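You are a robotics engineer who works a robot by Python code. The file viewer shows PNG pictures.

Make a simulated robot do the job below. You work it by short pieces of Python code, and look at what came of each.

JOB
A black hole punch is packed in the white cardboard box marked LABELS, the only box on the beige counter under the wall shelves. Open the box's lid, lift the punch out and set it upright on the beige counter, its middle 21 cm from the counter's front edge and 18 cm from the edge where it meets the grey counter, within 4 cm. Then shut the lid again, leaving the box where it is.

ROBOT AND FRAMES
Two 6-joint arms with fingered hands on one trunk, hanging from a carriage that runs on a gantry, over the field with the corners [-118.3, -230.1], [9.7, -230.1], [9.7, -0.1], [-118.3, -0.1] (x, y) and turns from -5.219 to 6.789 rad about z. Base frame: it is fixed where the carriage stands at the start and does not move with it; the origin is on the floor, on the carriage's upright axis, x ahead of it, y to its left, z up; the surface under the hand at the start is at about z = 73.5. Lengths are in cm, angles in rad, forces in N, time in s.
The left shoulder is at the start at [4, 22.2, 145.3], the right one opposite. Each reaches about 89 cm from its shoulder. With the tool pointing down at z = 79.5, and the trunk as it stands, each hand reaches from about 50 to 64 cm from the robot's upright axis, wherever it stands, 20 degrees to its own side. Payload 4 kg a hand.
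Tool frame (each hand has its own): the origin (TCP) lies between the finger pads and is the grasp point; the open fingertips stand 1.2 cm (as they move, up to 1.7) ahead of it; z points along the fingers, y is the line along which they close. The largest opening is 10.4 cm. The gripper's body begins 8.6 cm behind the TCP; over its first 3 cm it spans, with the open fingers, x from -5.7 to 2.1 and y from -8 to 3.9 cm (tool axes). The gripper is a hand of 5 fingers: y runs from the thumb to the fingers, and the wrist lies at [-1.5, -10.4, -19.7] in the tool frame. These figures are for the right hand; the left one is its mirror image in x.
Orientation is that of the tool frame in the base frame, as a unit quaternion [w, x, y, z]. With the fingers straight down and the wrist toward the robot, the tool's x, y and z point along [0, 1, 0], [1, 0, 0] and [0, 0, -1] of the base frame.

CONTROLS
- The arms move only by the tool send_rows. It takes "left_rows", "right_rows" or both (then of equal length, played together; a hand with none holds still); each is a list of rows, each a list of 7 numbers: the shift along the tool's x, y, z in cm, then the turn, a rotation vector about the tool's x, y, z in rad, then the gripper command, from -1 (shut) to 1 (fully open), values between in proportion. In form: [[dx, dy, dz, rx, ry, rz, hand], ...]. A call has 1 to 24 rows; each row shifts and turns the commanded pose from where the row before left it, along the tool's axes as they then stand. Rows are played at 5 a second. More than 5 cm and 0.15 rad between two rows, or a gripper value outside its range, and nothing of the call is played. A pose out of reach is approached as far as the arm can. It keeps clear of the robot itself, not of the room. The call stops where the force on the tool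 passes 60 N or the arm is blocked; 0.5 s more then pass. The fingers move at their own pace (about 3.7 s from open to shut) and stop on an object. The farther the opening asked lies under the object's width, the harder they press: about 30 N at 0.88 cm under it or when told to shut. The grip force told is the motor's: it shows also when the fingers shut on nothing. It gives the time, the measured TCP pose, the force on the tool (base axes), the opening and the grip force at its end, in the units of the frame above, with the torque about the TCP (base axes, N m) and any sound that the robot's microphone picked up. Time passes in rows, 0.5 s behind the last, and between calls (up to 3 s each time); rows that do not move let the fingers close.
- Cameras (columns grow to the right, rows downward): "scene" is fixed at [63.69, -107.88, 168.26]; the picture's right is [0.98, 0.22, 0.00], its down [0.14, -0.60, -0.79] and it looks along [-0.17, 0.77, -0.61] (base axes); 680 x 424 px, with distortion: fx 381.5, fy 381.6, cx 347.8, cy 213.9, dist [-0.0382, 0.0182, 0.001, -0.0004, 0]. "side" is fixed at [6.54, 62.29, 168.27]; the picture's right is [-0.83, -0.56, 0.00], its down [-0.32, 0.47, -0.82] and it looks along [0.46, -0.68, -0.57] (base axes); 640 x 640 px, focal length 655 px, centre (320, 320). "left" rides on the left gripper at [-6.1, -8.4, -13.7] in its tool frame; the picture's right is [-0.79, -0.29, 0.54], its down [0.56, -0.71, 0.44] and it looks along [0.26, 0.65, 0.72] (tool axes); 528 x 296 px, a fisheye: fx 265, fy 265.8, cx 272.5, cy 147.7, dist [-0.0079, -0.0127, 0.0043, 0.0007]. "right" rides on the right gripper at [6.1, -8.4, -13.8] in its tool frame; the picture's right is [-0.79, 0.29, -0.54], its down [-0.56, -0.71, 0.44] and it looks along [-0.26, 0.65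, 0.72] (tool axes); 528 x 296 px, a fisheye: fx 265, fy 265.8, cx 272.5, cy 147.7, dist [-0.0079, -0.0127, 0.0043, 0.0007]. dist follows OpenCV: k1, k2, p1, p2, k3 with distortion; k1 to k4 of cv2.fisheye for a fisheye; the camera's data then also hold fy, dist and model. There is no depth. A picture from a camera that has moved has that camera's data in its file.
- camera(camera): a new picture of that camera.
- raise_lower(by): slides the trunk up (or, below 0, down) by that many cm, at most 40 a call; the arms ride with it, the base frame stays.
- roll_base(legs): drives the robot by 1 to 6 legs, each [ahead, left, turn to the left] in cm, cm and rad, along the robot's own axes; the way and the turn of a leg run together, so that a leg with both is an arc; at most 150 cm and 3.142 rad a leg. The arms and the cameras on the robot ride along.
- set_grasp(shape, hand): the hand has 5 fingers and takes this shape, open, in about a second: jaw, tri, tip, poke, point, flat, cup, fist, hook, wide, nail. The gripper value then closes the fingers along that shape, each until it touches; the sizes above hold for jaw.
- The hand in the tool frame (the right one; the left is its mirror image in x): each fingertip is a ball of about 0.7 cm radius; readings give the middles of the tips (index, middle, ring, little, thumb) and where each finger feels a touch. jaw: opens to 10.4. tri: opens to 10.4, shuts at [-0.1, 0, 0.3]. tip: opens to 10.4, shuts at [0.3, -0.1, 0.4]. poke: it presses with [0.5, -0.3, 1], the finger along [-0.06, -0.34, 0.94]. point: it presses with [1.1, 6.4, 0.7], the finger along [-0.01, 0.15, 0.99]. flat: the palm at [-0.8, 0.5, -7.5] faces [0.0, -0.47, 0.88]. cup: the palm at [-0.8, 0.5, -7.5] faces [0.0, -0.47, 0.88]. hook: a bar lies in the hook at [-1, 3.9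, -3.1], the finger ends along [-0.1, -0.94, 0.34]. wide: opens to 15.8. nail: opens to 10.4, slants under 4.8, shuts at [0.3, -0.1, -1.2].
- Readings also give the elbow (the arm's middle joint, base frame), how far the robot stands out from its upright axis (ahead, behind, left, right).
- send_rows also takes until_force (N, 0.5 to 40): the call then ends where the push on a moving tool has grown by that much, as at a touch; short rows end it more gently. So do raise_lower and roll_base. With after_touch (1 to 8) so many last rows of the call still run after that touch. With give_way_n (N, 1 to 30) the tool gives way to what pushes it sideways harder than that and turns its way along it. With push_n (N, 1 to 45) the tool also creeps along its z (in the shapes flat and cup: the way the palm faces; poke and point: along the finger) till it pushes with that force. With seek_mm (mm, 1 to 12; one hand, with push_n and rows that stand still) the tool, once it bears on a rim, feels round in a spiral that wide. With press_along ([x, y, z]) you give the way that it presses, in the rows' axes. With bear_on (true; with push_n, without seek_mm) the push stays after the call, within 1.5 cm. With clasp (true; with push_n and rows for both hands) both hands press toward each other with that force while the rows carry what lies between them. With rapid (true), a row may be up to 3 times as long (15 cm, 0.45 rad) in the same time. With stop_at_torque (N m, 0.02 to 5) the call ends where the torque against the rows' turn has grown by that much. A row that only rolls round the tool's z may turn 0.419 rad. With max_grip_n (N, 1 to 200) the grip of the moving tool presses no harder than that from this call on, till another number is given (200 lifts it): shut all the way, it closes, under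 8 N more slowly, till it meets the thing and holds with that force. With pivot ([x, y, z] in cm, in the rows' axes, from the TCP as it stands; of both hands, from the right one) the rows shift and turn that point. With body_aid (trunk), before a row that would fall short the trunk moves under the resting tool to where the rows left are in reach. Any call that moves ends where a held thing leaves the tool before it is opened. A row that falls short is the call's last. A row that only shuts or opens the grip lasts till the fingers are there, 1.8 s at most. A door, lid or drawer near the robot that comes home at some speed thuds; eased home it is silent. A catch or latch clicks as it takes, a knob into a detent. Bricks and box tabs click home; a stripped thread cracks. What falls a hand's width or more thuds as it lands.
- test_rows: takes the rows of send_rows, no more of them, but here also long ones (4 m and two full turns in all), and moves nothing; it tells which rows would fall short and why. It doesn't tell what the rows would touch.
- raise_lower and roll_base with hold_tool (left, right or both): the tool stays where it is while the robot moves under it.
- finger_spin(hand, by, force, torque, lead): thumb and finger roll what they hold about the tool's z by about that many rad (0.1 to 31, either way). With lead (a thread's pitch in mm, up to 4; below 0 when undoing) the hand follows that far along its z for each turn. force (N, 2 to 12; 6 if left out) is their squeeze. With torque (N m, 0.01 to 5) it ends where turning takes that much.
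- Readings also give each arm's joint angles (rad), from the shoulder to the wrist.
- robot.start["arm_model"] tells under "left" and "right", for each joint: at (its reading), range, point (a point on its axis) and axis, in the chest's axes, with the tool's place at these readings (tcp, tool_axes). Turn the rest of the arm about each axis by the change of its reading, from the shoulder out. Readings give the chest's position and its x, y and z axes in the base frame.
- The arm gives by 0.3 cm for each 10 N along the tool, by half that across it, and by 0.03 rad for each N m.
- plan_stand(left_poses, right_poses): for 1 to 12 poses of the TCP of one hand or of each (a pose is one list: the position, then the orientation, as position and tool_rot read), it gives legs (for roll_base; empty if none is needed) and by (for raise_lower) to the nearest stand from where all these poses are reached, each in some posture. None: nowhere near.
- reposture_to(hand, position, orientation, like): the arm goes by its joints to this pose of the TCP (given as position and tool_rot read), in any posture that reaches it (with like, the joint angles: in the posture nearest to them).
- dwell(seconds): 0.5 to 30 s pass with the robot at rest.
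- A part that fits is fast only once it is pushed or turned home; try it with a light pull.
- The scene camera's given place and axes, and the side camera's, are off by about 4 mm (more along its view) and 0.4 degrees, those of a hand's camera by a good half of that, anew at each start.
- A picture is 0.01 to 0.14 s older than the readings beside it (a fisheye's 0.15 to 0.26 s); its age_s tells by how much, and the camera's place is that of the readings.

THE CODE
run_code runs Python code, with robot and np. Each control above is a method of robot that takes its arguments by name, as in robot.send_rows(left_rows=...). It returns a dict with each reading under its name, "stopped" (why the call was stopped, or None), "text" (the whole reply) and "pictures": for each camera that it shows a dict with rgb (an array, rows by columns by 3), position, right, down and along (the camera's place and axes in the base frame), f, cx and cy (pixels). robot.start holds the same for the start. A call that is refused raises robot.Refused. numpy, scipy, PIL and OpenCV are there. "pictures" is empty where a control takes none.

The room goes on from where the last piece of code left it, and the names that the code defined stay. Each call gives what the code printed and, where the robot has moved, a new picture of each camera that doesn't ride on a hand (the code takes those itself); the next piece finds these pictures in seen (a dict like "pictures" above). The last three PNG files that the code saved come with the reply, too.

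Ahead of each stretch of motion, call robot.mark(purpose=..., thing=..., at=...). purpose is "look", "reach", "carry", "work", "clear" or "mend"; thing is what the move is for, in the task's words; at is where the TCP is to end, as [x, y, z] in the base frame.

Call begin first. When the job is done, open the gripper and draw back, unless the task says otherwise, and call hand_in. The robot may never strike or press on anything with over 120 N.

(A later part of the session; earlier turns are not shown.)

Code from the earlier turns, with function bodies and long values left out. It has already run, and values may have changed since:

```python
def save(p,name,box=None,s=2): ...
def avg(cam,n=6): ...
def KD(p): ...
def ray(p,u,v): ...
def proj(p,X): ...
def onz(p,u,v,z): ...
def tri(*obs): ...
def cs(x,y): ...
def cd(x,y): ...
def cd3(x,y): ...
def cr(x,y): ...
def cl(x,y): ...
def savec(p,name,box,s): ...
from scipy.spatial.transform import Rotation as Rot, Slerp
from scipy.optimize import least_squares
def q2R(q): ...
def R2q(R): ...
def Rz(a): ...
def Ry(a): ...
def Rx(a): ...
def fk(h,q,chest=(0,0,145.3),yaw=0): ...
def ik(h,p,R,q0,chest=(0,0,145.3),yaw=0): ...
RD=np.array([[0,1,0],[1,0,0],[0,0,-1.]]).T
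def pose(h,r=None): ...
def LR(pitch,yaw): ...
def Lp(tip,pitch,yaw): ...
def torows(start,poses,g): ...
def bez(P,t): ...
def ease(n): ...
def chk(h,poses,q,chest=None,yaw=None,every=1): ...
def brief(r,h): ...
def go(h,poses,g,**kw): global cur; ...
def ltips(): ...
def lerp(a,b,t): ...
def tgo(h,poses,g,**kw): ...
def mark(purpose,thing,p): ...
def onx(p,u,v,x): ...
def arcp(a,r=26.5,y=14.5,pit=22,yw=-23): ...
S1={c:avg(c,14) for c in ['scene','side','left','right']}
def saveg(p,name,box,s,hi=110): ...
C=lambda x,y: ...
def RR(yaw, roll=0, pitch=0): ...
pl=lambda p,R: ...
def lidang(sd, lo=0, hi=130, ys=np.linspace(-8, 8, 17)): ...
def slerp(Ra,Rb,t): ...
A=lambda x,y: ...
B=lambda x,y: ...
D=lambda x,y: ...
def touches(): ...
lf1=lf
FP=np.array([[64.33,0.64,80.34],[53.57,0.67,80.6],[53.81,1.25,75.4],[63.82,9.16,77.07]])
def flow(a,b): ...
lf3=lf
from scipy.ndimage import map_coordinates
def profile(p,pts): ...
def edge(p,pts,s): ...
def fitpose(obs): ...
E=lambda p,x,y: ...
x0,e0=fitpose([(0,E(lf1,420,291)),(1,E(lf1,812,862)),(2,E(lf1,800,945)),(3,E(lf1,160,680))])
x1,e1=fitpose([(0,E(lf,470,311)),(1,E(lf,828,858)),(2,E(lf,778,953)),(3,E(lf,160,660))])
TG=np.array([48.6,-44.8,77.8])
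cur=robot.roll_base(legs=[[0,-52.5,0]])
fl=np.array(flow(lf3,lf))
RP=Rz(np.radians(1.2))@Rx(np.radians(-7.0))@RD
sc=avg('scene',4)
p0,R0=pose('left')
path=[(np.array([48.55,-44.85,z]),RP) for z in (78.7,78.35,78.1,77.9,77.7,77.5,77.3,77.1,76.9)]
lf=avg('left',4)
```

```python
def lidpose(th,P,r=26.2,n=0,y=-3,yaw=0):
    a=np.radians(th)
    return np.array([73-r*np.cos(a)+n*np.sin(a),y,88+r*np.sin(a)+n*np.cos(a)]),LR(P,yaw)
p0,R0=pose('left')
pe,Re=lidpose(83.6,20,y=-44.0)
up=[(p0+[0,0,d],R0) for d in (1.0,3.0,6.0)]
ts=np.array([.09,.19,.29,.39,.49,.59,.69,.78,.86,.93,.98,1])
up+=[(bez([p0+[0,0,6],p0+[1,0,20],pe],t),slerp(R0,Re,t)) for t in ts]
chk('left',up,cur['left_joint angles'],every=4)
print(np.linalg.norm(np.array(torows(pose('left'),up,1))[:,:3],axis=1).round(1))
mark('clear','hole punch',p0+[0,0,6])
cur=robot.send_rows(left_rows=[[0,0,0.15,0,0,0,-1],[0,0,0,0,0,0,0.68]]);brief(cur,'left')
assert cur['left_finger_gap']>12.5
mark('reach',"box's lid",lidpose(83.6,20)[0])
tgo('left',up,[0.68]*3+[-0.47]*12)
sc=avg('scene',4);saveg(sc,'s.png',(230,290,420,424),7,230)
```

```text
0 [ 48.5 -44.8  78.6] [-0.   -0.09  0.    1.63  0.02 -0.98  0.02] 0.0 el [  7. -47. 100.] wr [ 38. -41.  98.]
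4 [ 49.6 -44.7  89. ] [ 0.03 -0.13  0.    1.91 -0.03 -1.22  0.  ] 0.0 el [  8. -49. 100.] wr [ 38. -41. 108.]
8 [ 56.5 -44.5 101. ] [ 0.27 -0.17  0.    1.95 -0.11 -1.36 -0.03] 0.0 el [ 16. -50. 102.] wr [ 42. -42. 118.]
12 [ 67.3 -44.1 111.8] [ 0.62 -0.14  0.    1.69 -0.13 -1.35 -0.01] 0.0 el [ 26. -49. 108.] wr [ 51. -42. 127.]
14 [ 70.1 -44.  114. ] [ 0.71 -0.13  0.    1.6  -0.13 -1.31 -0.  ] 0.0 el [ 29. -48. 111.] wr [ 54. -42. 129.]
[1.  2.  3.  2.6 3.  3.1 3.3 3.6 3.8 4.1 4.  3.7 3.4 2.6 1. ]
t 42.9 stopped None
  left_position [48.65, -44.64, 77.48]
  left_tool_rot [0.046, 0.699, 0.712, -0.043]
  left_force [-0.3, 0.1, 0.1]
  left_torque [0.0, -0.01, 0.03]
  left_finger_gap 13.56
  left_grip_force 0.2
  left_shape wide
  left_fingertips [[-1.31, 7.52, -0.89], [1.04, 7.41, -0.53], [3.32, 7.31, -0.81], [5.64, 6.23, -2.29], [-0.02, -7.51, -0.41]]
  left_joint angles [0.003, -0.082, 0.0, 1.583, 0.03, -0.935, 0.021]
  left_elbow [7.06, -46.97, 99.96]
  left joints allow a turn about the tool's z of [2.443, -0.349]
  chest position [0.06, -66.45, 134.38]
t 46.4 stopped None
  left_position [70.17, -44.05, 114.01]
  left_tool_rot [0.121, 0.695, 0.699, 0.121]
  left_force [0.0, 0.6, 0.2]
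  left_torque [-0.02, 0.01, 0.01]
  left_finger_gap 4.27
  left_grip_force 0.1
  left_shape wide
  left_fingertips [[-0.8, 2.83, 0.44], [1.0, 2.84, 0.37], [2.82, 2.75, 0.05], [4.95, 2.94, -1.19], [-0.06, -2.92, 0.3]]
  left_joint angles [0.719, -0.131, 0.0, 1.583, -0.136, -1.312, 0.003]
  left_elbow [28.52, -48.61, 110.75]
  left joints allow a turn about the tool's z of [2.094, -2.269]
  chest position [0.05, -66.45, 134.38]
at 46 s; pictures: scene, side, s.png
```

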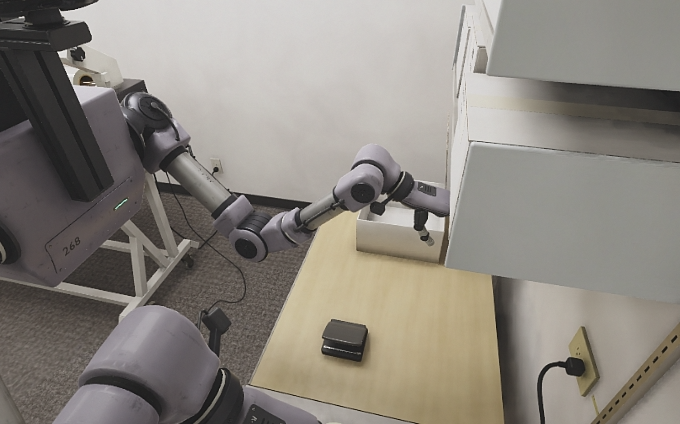

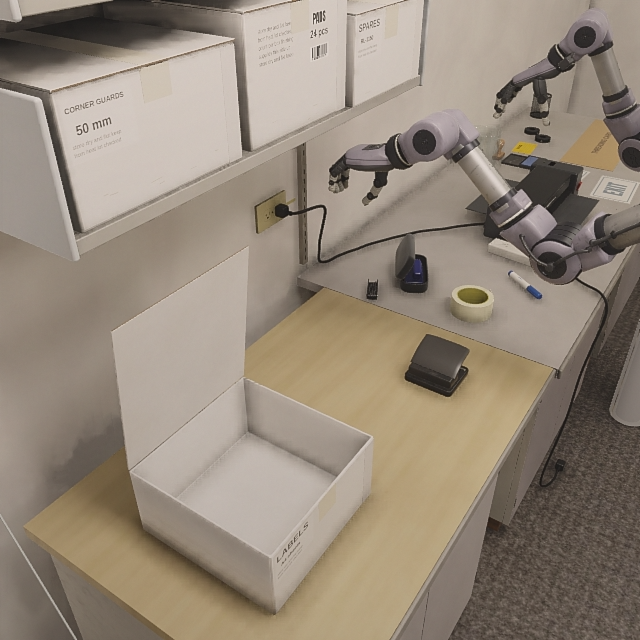

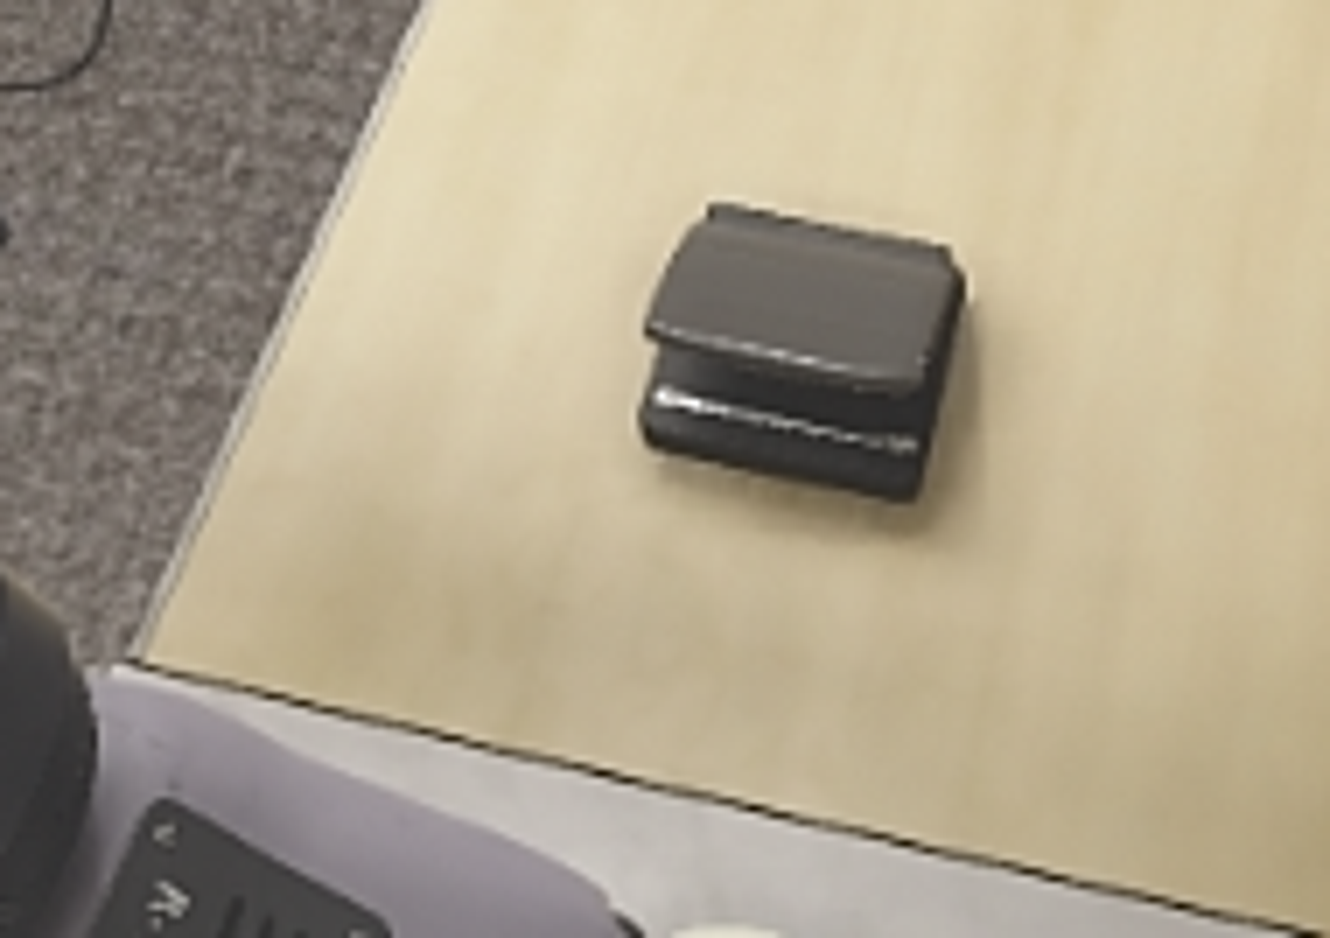

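```python
F=lambda x,y:(sc,230+x/7-.5,290+y/7-.5)
print('punch base',[onz(*F(*u),73.5).round(1) for u in [(636,447),(918,507),(966,303)]])
print('junction',[onz(*F(*u),73.5).round(1) for u in [(600,772),(900,840)]],'front',[onz(*F(*u),73.5).round(1) for u in [(250,380),(300,275)]])
print(ltips(),lidang(seen['side'],60,100))
cur=robot.roll_base(legs=[[0,26,0]]);brief(cur,'left');print(ltips())
sd=avg('side',4);save(sd,'s.png',(150,140,400,340),5)
sc=avg('scene',4);save(sc,'c.png',(360,80,480,220),7)
```

```text
punch base [array([ 43.3, -52. ,  73.5]), array([ 54.6, -52.1,  73.5]), array([ 54.7, -42.6,  73.5])]
junction [array([ 45.6, -64.7,  73.5]), array([ 56.5, -64.7,  73.5])] front [array([ 27.3, -52.6,  73.5]), array([ 27.4, -47.5,  73.5])]
[[ 72.987 -44.834 114.55 ]
 [ 72.963 -43.034 114.618]
 [ 72.76  -41.215 114.887]
 [ 72.509 -39.085 116.116]
 [ 67.522 -44.126 112.743]] (np.float64(84.3), 13.8)
t 48.6 stopped None
  left_position [70.16, -17.93, 114.05]
  left_tool_rot [0.121, 0.694, 0.699, 0.121]
  left_force [-0.3, -1.1, 0.7]
  left_torque [0.01, 0.02, 0.04]
  left_finger_gap 4.27
  left_grip_force 0.1
  left_shape wide
  left_fingertips [[-0.8, 2.83, 0.44], [1.0, 2.84, 0.37], [2.82, 2.75, 0.05], [4.95, 2.94, -1.19], [-0.06, -2.92, 0.3]]
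  left_joint angles [0.717, -0.131, 0.0, 1.585, -0.136, -1.312, 0.003]
  left_elbow [28.72, -22.7, 110.33]
  chest position [-0.05, -40.27, 134.33]
[[ 72.978 -18.71  114.591]
 [ 72.951 -16.91  114.658]
 [ 72.746 -15.091 114.927]
 [ 72.492 -12.961 116.156]
 [ 67.513 -18.01  112.783]]
at 49 s; pictures: scene, side, s.png, c.png
```

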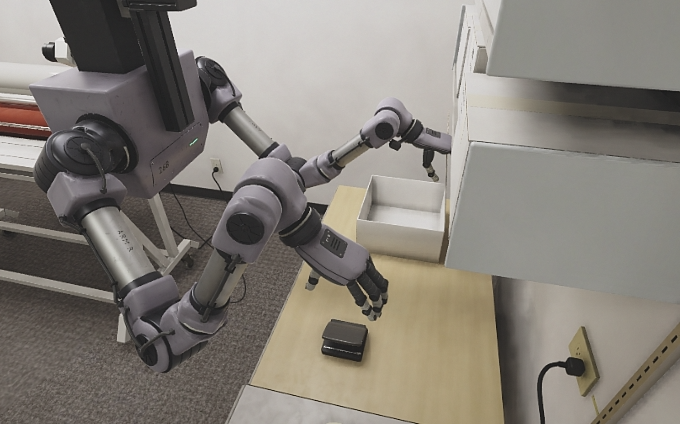

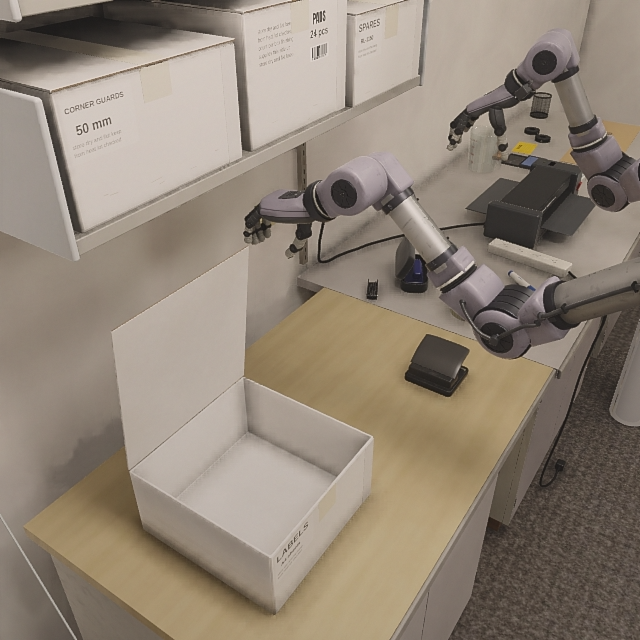

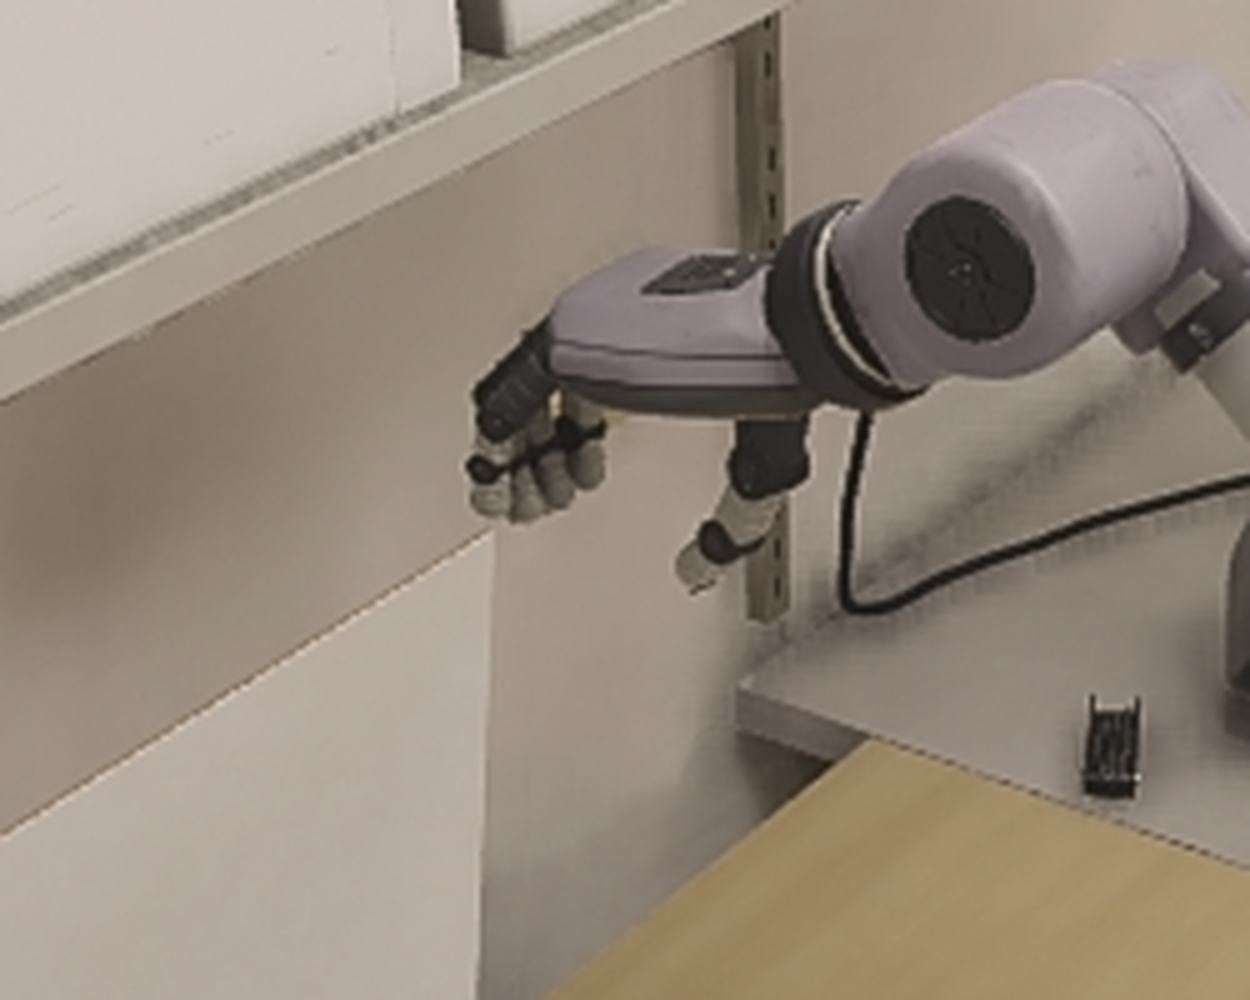

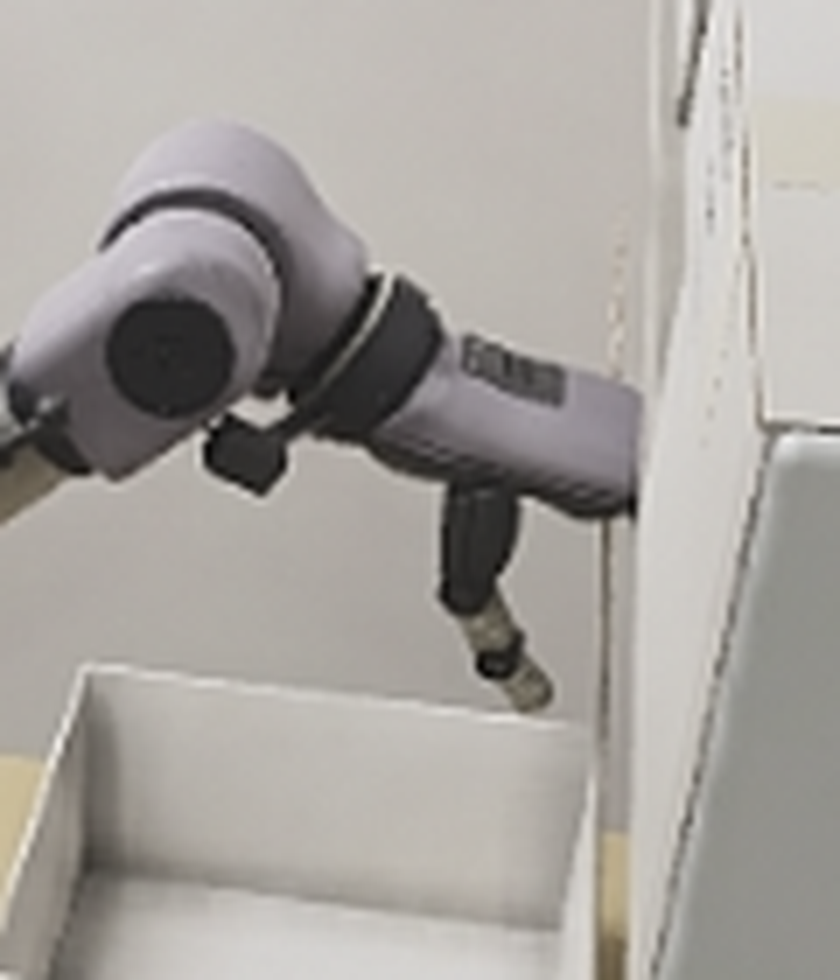

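```python
path=[lidpose(83.6,20,y=y) for y in (-16.5,-13.5,-10,-7)]
path+=[lidpose(82.5,20,y=-5),lidpose(80,20.5,y=-4)]
path+=[lidpose(th,20+(83-th)*0.3,r=26.2+(80-th)*0.02,y=-3.5) for th in (77,73,68,62,56,50,44,39,36)]
q=chk('left',path,cur['left_joint angles'],every=3)
rest=[lidpose(th,34,r=r_,y=-3.5) for th,r_ in ((20,28),(10,29),(0,29))]
chk('left',rest,q)
print(robot.test_rows(left_rows=torows(pose('left'),path+rest,-.47))['text'])
mark('work',"box's lid",path[-1][0])
tgo('left',path,-0.47);print(ltips());print(touches())
sd=avg('side',4);save(sd,'s.png',(150,240,450,500),4);print(lidang(sd,10,100,np.linspace(6,18,13)))
sc=avg('scene',4);save(sc,'c.png',(320,110,470,270),6)
```

```text
0 [ 70.1 -16.5 114. ] [ 0.71 -0.09  0.    1.6  -0.09 -1.32 -0.  ] 0.0 el [ 29. -21. 110.] wr [ 54. -15. 129.]
3 [ 70.1  -7.  114. ] [ 0.71  0.17  0.    1.58  0.17 -1.3   0.  ] 0.0 el [ 28. -12. 111.] wr [ 54.  -5. 129.]
6 [ 67.1  -3.5 113.6] [ 0.61  0.3   0.    1.71  0.28 -1.29  0.04] 0.0 el [ 25.  -8. 109.] wr [ 50.  -2. 128.]
9 [ 60.5  -3.5 111.5] [ 0.33  0.41  0.    1.99  0.31 -1.19  0.18] 0.0 el [ 17.  -4. 105.] wr [ 42.  -2. 125.]
12 [ 53.6  -3.5 106.7] [-0.05  0.54  0.    2.16  0.21 -0.88  0.38] 0.0 el [  6.  -0. 105.] wr [ 34.  -2. 118.]
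14 [ 51.1  -3.5 103.9] [-0.2   0.55  0.    2.16  0.11 -0.7   0.46] 0.0 el [  1.  -0. 105.] wr [ 31.  -2. 114.]
0 [46.7 -3.5 97.6] [-0.38  0.51  0.    2.09 -0.06 -0.47  0.56] 0.0 el [ -4.  -1. 105.] wr [ 27.  -2. 108.]
1 [44.4 -3.5 93. ] [-0.45  0.45  0.    1.98 -0.17 -0.31  0.61] 0.0 el [ -7.  -3. 105.] wr [ 25.  -2. 104.]
2 [44.  -3.5 88. ] [-0.43  0.37  0.    1.83 -0.2  -0.17  0.57] 0.0 el [ -7.  -6. 104.] wr [24. -2. 99.]
every row is in reach
left fingertips at the last pose, as now bent (base frame): [[46.5, -4.3, 89.1], [46.5, -2.5, 89.2], [46.3, -0.7, 89.5], [45.7, 1.4, 90.5], [41.7, -3.5, 86.0]]
t 52.0 stopped None
  left_position [51.04, -3.52, 103.85]
  left_tool_rot [0.205, 0.676, 0.677, 0.206]
  left_force [-0.6, -0.1, -0.8]
  left_torque [0.0, 0.02, 0.01]
  left_finger_gap 4.33
  left_grip_force 0.0
  left_shape wide
  left_fingertips [[-0.8, 2.83, 0.44], [1.0, 2.84, 0.37], [2.82, 2.75, 0.05], [4.95, 2.94, -1.19], [-0.06, -2.92, 0.3]]
  left_joint angles [-0.199, 0.552, 0.0, 2.157, 0.105, -0.703, 0.468]
  left_elbow [1.3, 0.07, 105.11]
  left joints allow a turn about the tool's z of [2.269, -2.094]
  chest position [-0.05, -40.22, 134.33]
[[ 53.638  -4.317 105.058]
 [ 53.604  -2.517 105.123]
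 [ 53.348  -0.697 105.341]
 [ 52.813   1.431 106.479]
 [ 48.78   -3.582 101.976]]
[]
(np.float64(31.15), 24.7)
at 52 s; pictures: scene, side, s.png, c.png
```

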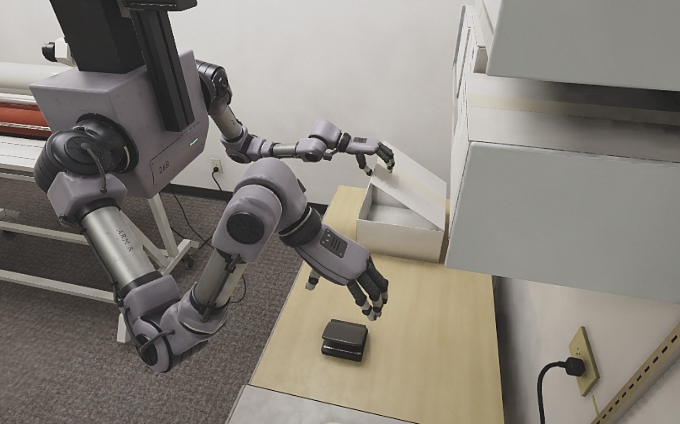

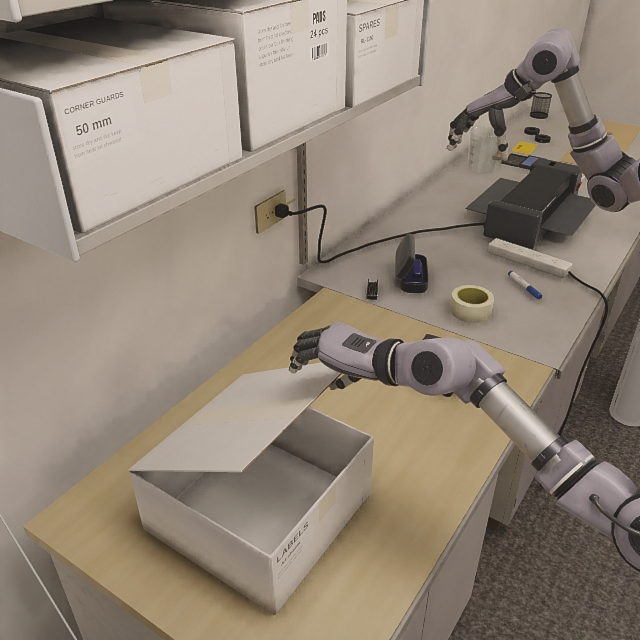

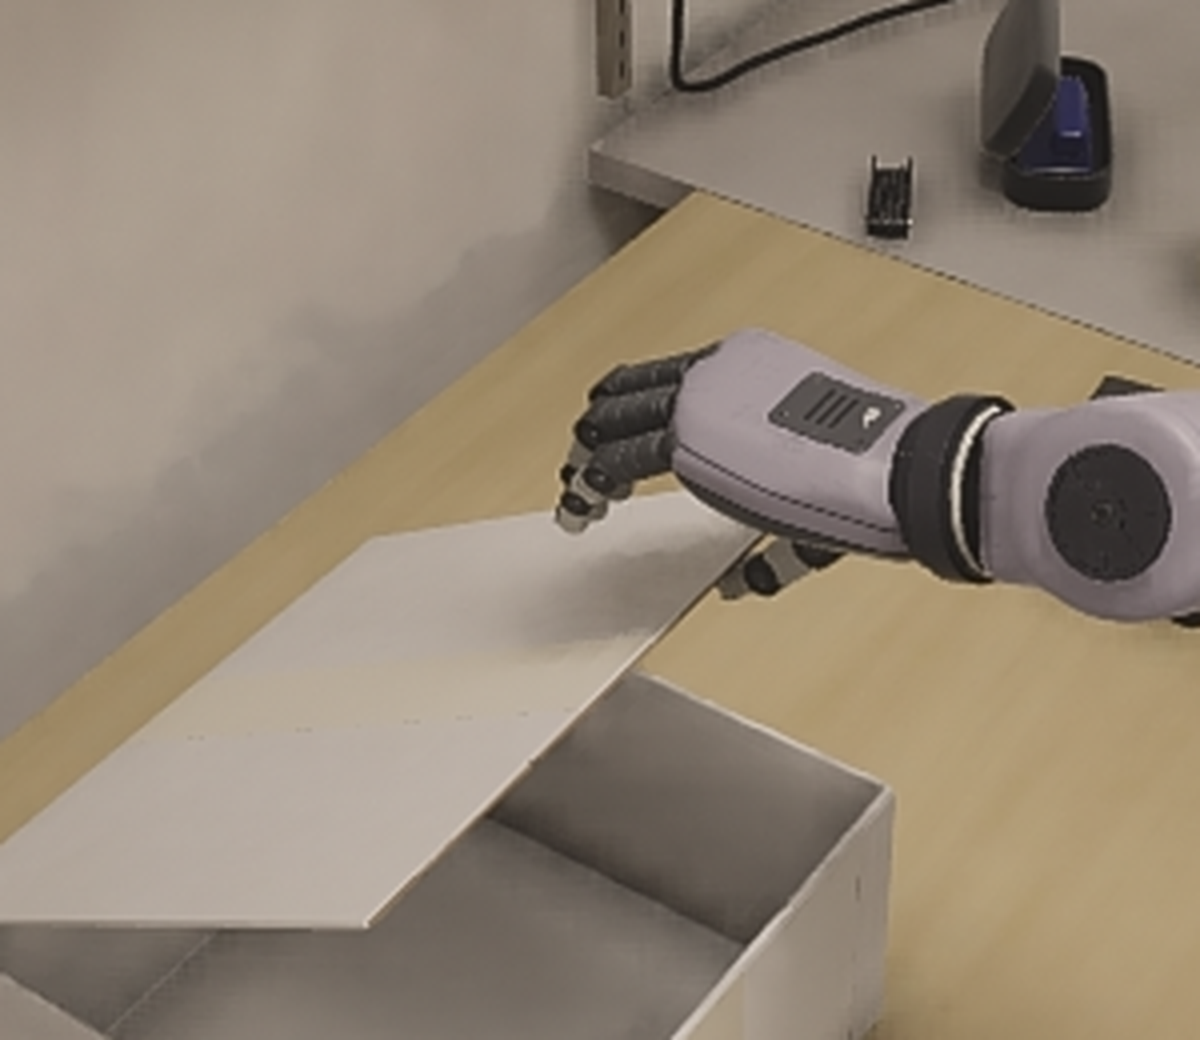

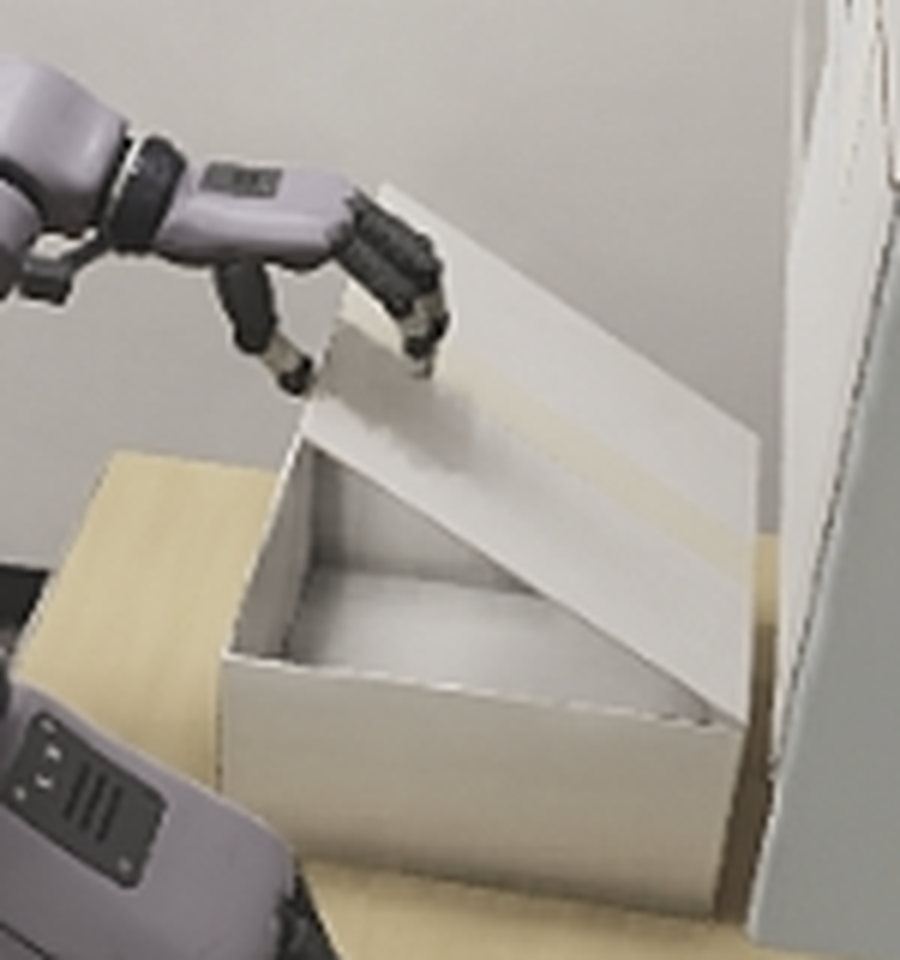

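```python
th_t=np.array(cur['left_fingertips'][4]);Rc=LR(34,0)
pts=[(73-27.9*np.cos(a),88+27.9*np.sin(a)) for a in np.radians([27.5,23.5,19,14.5,10.5,7,4.5])]
pts+=[(44.8,89.35),(44.3,88.85),(43.75,88.55),(43.35,88.1),(43.1,87.6),(42.7,87.1),(42.1,86.9)]
path=[(np.array([x,-3.55,z])-Rc@th_t,Rc) for x,z in pts]
mark('work',"box's lid",path[-1][0])
tgo('left',path,-0.47);print(cur['text'][-400:]);print(ltips());print(touches())
sd=avg('side',8);save(sd,'s.png',(115,360,400,630),4.5)
sc=avg('scene',8);save(sc,'c.png',(320,150,480,280),8)
lf=avg('left',4);save(lf,'l.png',s=2.5)
```

```text
t 55.2 stopped None
  left_position [44.85, -3.53, 89.85]
  left_tool_rot [0.213, 0.677, 0.672, 0.211]
  left_force [1.7, 1.4, 20.9]
  left_torque [-0.08, 0.18, 0.0]
  left_finger_gap 3.87
  left_grip_force 0.1
  left_shape wide
  left_fingertips [[-0.8, 2.83, 0.44], [1.0, 2.84, 0.37], [2.82, 2.75, 0.05], [4.95, 2.94, -1.19], [-0.06, -1.6, 0.02]]
  left_touch [None, None, None, None, [-0.47, -1.81, 0.89]]
  left_joint angles [-0.422, 0.387, 0.0, 1.871, -0.164, -0.202, 0.545]
  left_elbow [-6.25, -5.05, 103.9]
  left joints allow a turn about the tool's z of [0.0, 0.0]
  chest position [0.18, -40.29, 134.38]
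ngles: [0.749, 0.469, 0.0, 1.927, -2.627, 1.988, -2.967]
right_elbow: [27.22, -78.66, 113.84]
left joints allow a turn about the tool's z of: [0.0, 0.0]
trunk travel left (down, up): [-51.6, 28.4]
robot x, y, heading: [-0.31, -40.41, -0.0]
stands out: [61.6, 12.4, 43.2, 44.6]
chest position: [0.18, -40.29, 134.38]
chest axes: [[1.0, 0.0001, 0.0013], [-0.0001, 1.0, 0.0011], [-0.0013, -0.0011, 1.0]]
[[47.417 -4.349 91.109]
 [47.399 -2.549 91.171]
 [47.155 -0.727 91.381]
 [46.618  1.408 92.505]
 [43.549 -3.581 88.918]]
[None, None, None, None, array([43.9, -4. , 88.1])]
at 55 s; pictures: scene, side, s.png, c.png, l.png
```

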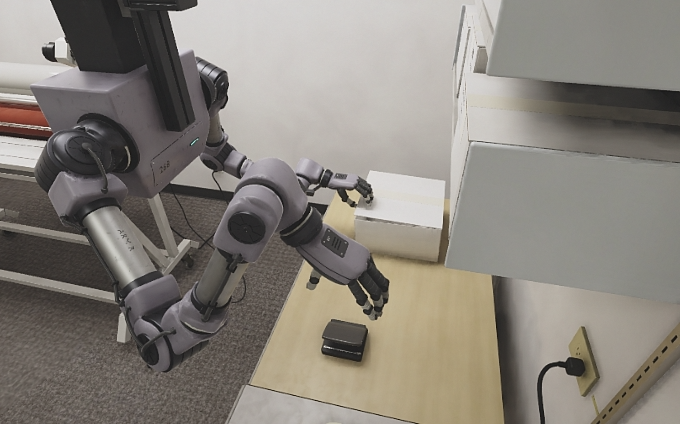

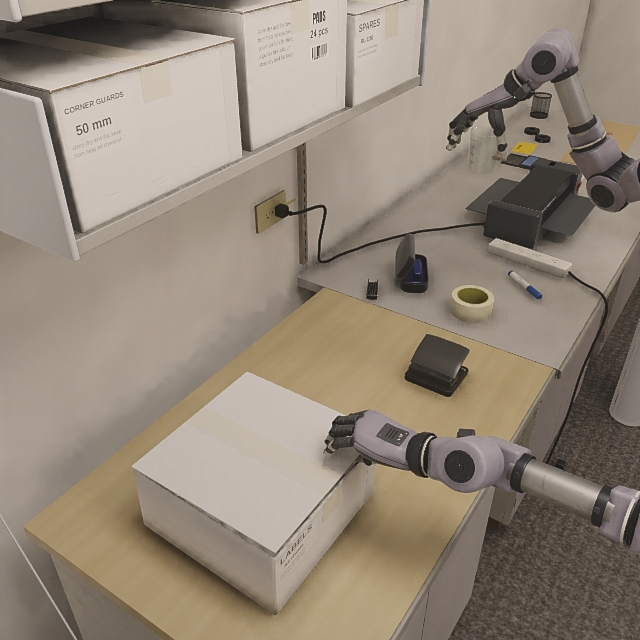

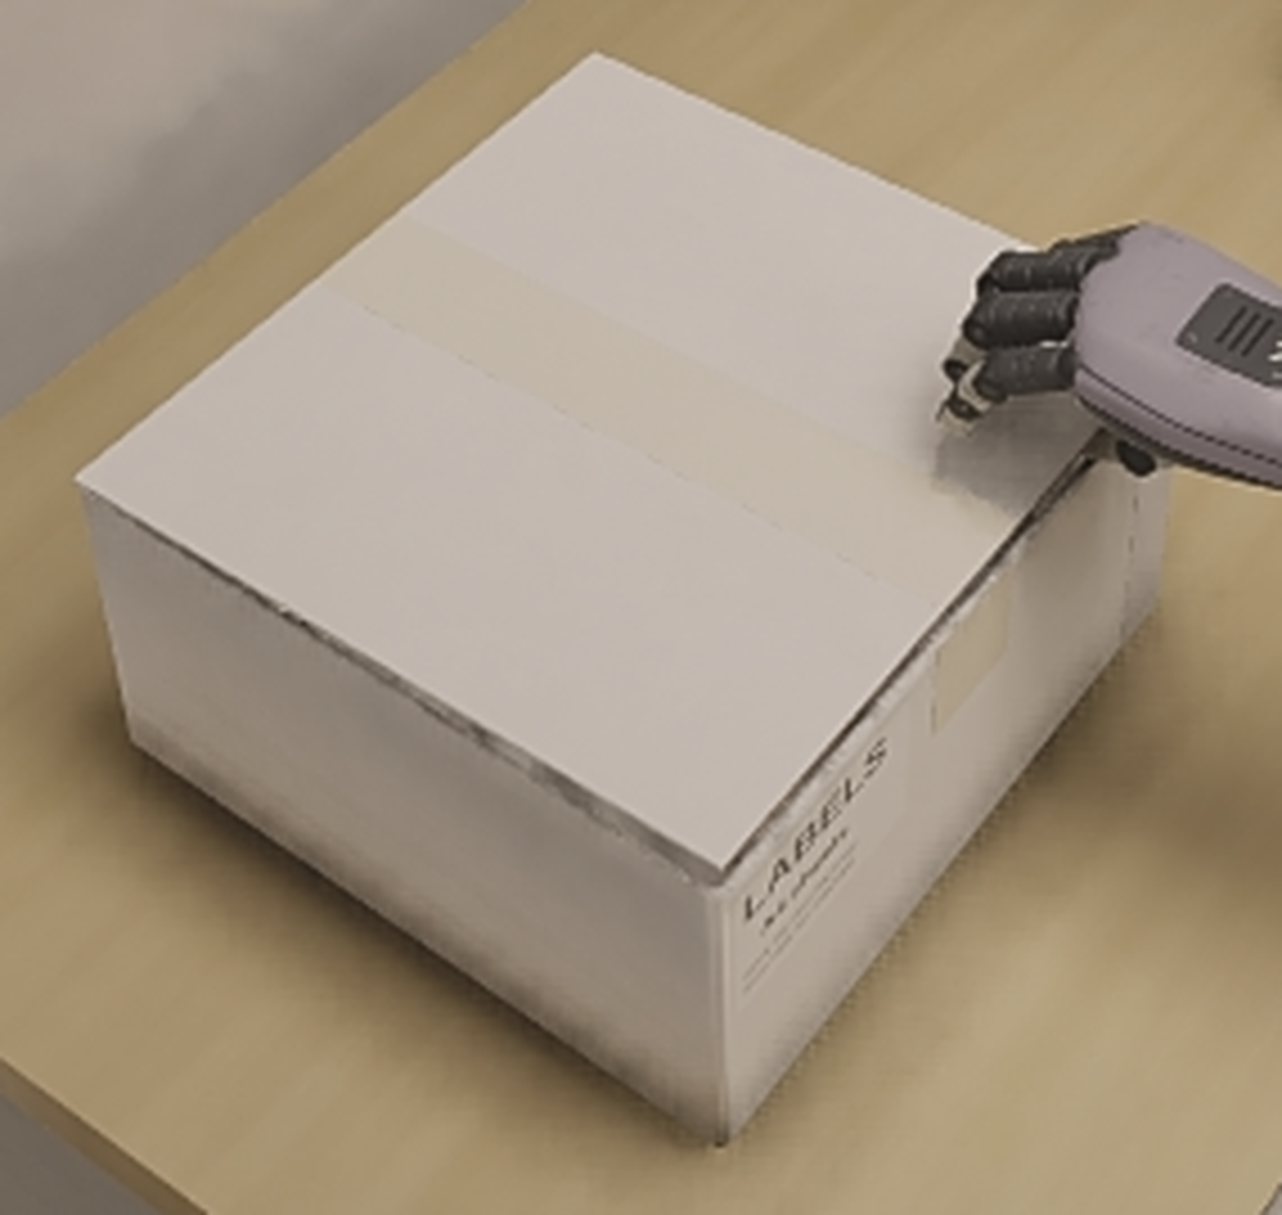

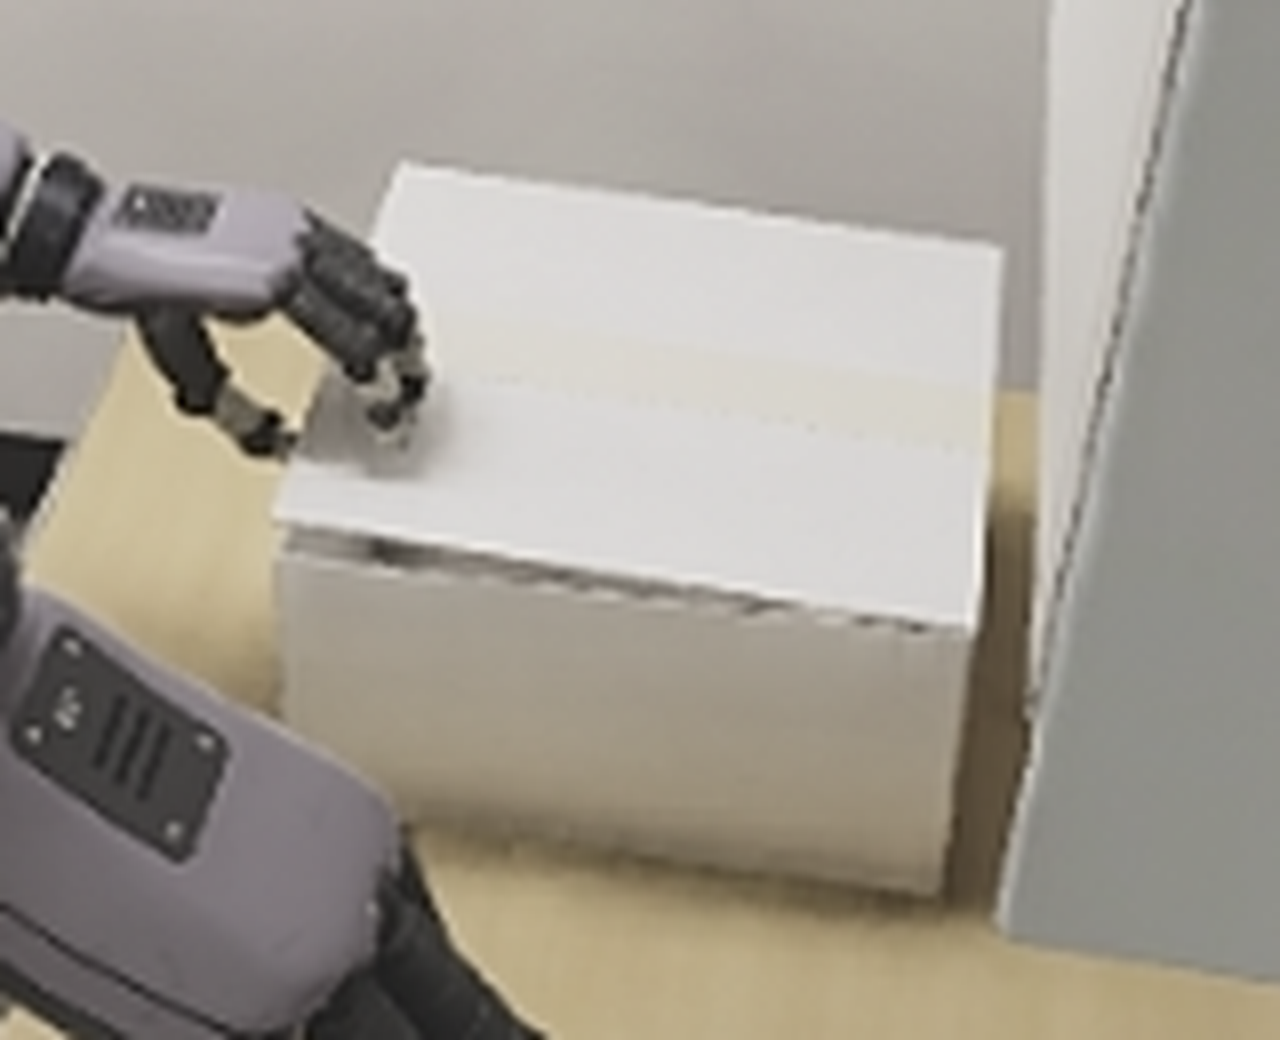

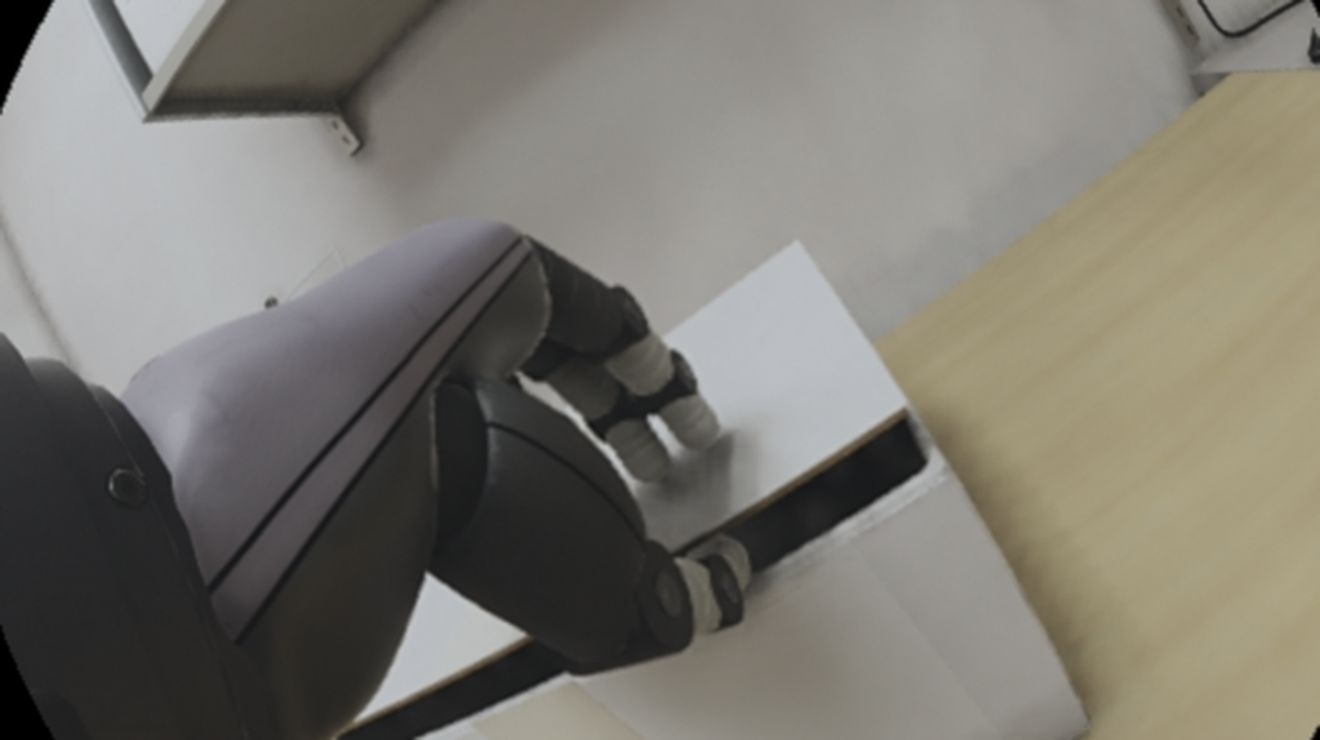

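```python
import re,ast
t=robot.test_rows(left_rows=[[0,0,0,0,0,0,-0.47]]);print(t['text'])
tt=np.array(ast.literal_eval(re.search(r'\[\[.*\]\]',t['text']).group(0)))
pc=(tt[:4]-np.array(cur['left_fingertips'])[:4]@Rc.T).mean(0);print('commanded',pc)
path=[(np.array([x,-3.52,z]),Rc) for x,z in [(lerp(pc[0],46.15,t_),lerp(pc[2],91.15,t_)) for t_ in (0.3,0.6,0.85,1)]]
mark('mend',"box's lid",path[-1][0])
cur=robot.send_rows(left_rows=torows((pc,Rc),path,-0.47));brief(cur,'left');print(ltips());print(touches())
sd=avg('side',8);save(sd,'s.png',(115,360,400,630),4.5)
lf=avg('left',4);save(lf,'l.png',s=2.5)
```

```text
every row is in reach
left fingertips at the last pose, as now bent (base frame): [[47.0, -4.3, 90.0], [47.0, -2.5, 90.0], [46.8, -0.7, 90.3], [46.2, 1.4, 91.4], [43.2, -3.6, 87.7]]
commanded [44.442 -3.518 88.768]
t 56.5 stopped None
  left_position [46.06, -3.42, 91.31]
  left_tool_rot [0.207, 0.678, 0.675, 0.206]
  left_force [1.2, -0.9, 2.8]
  left_torque [-0.02, 0.03, 0.01]
  left_finger_gap 5.65
  left_grip_force 0.2
  left_shape wide
  left_fingertips [[-0.8, 2.83, 0.44], [1.0, 2.84, 0.37], [2.82, 2.75, 0.05], [4.95, 2.94, -1.19], [-0.01, -4.12, 0.22]]
  left_touch [None, None, None, None, [-0.37, -4.48, 0.79]]
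  left_joint angles [-0.384, 0.403, 0.0, 1.92, -0.059, -0.302, 0.457]
  left_elbow [-4.96, -4.42, 103.71]
  left joints allow a turn about the tool's z of [2.793, -2.793]
  chest position [0.01, -40.34, 134.39]
[[48.65  -4.231 92.526]
 [48.627 -2.431 92.589]
 [48.382 -0.61  92.804]
 [47.856  1.522 93.938]
 [42.765 -3.416 88.827]]
[None, None, None, None, array([42.8, -3.8, 88.2])]
at 57 s; pictures: scene, side, s.png, l.png
```

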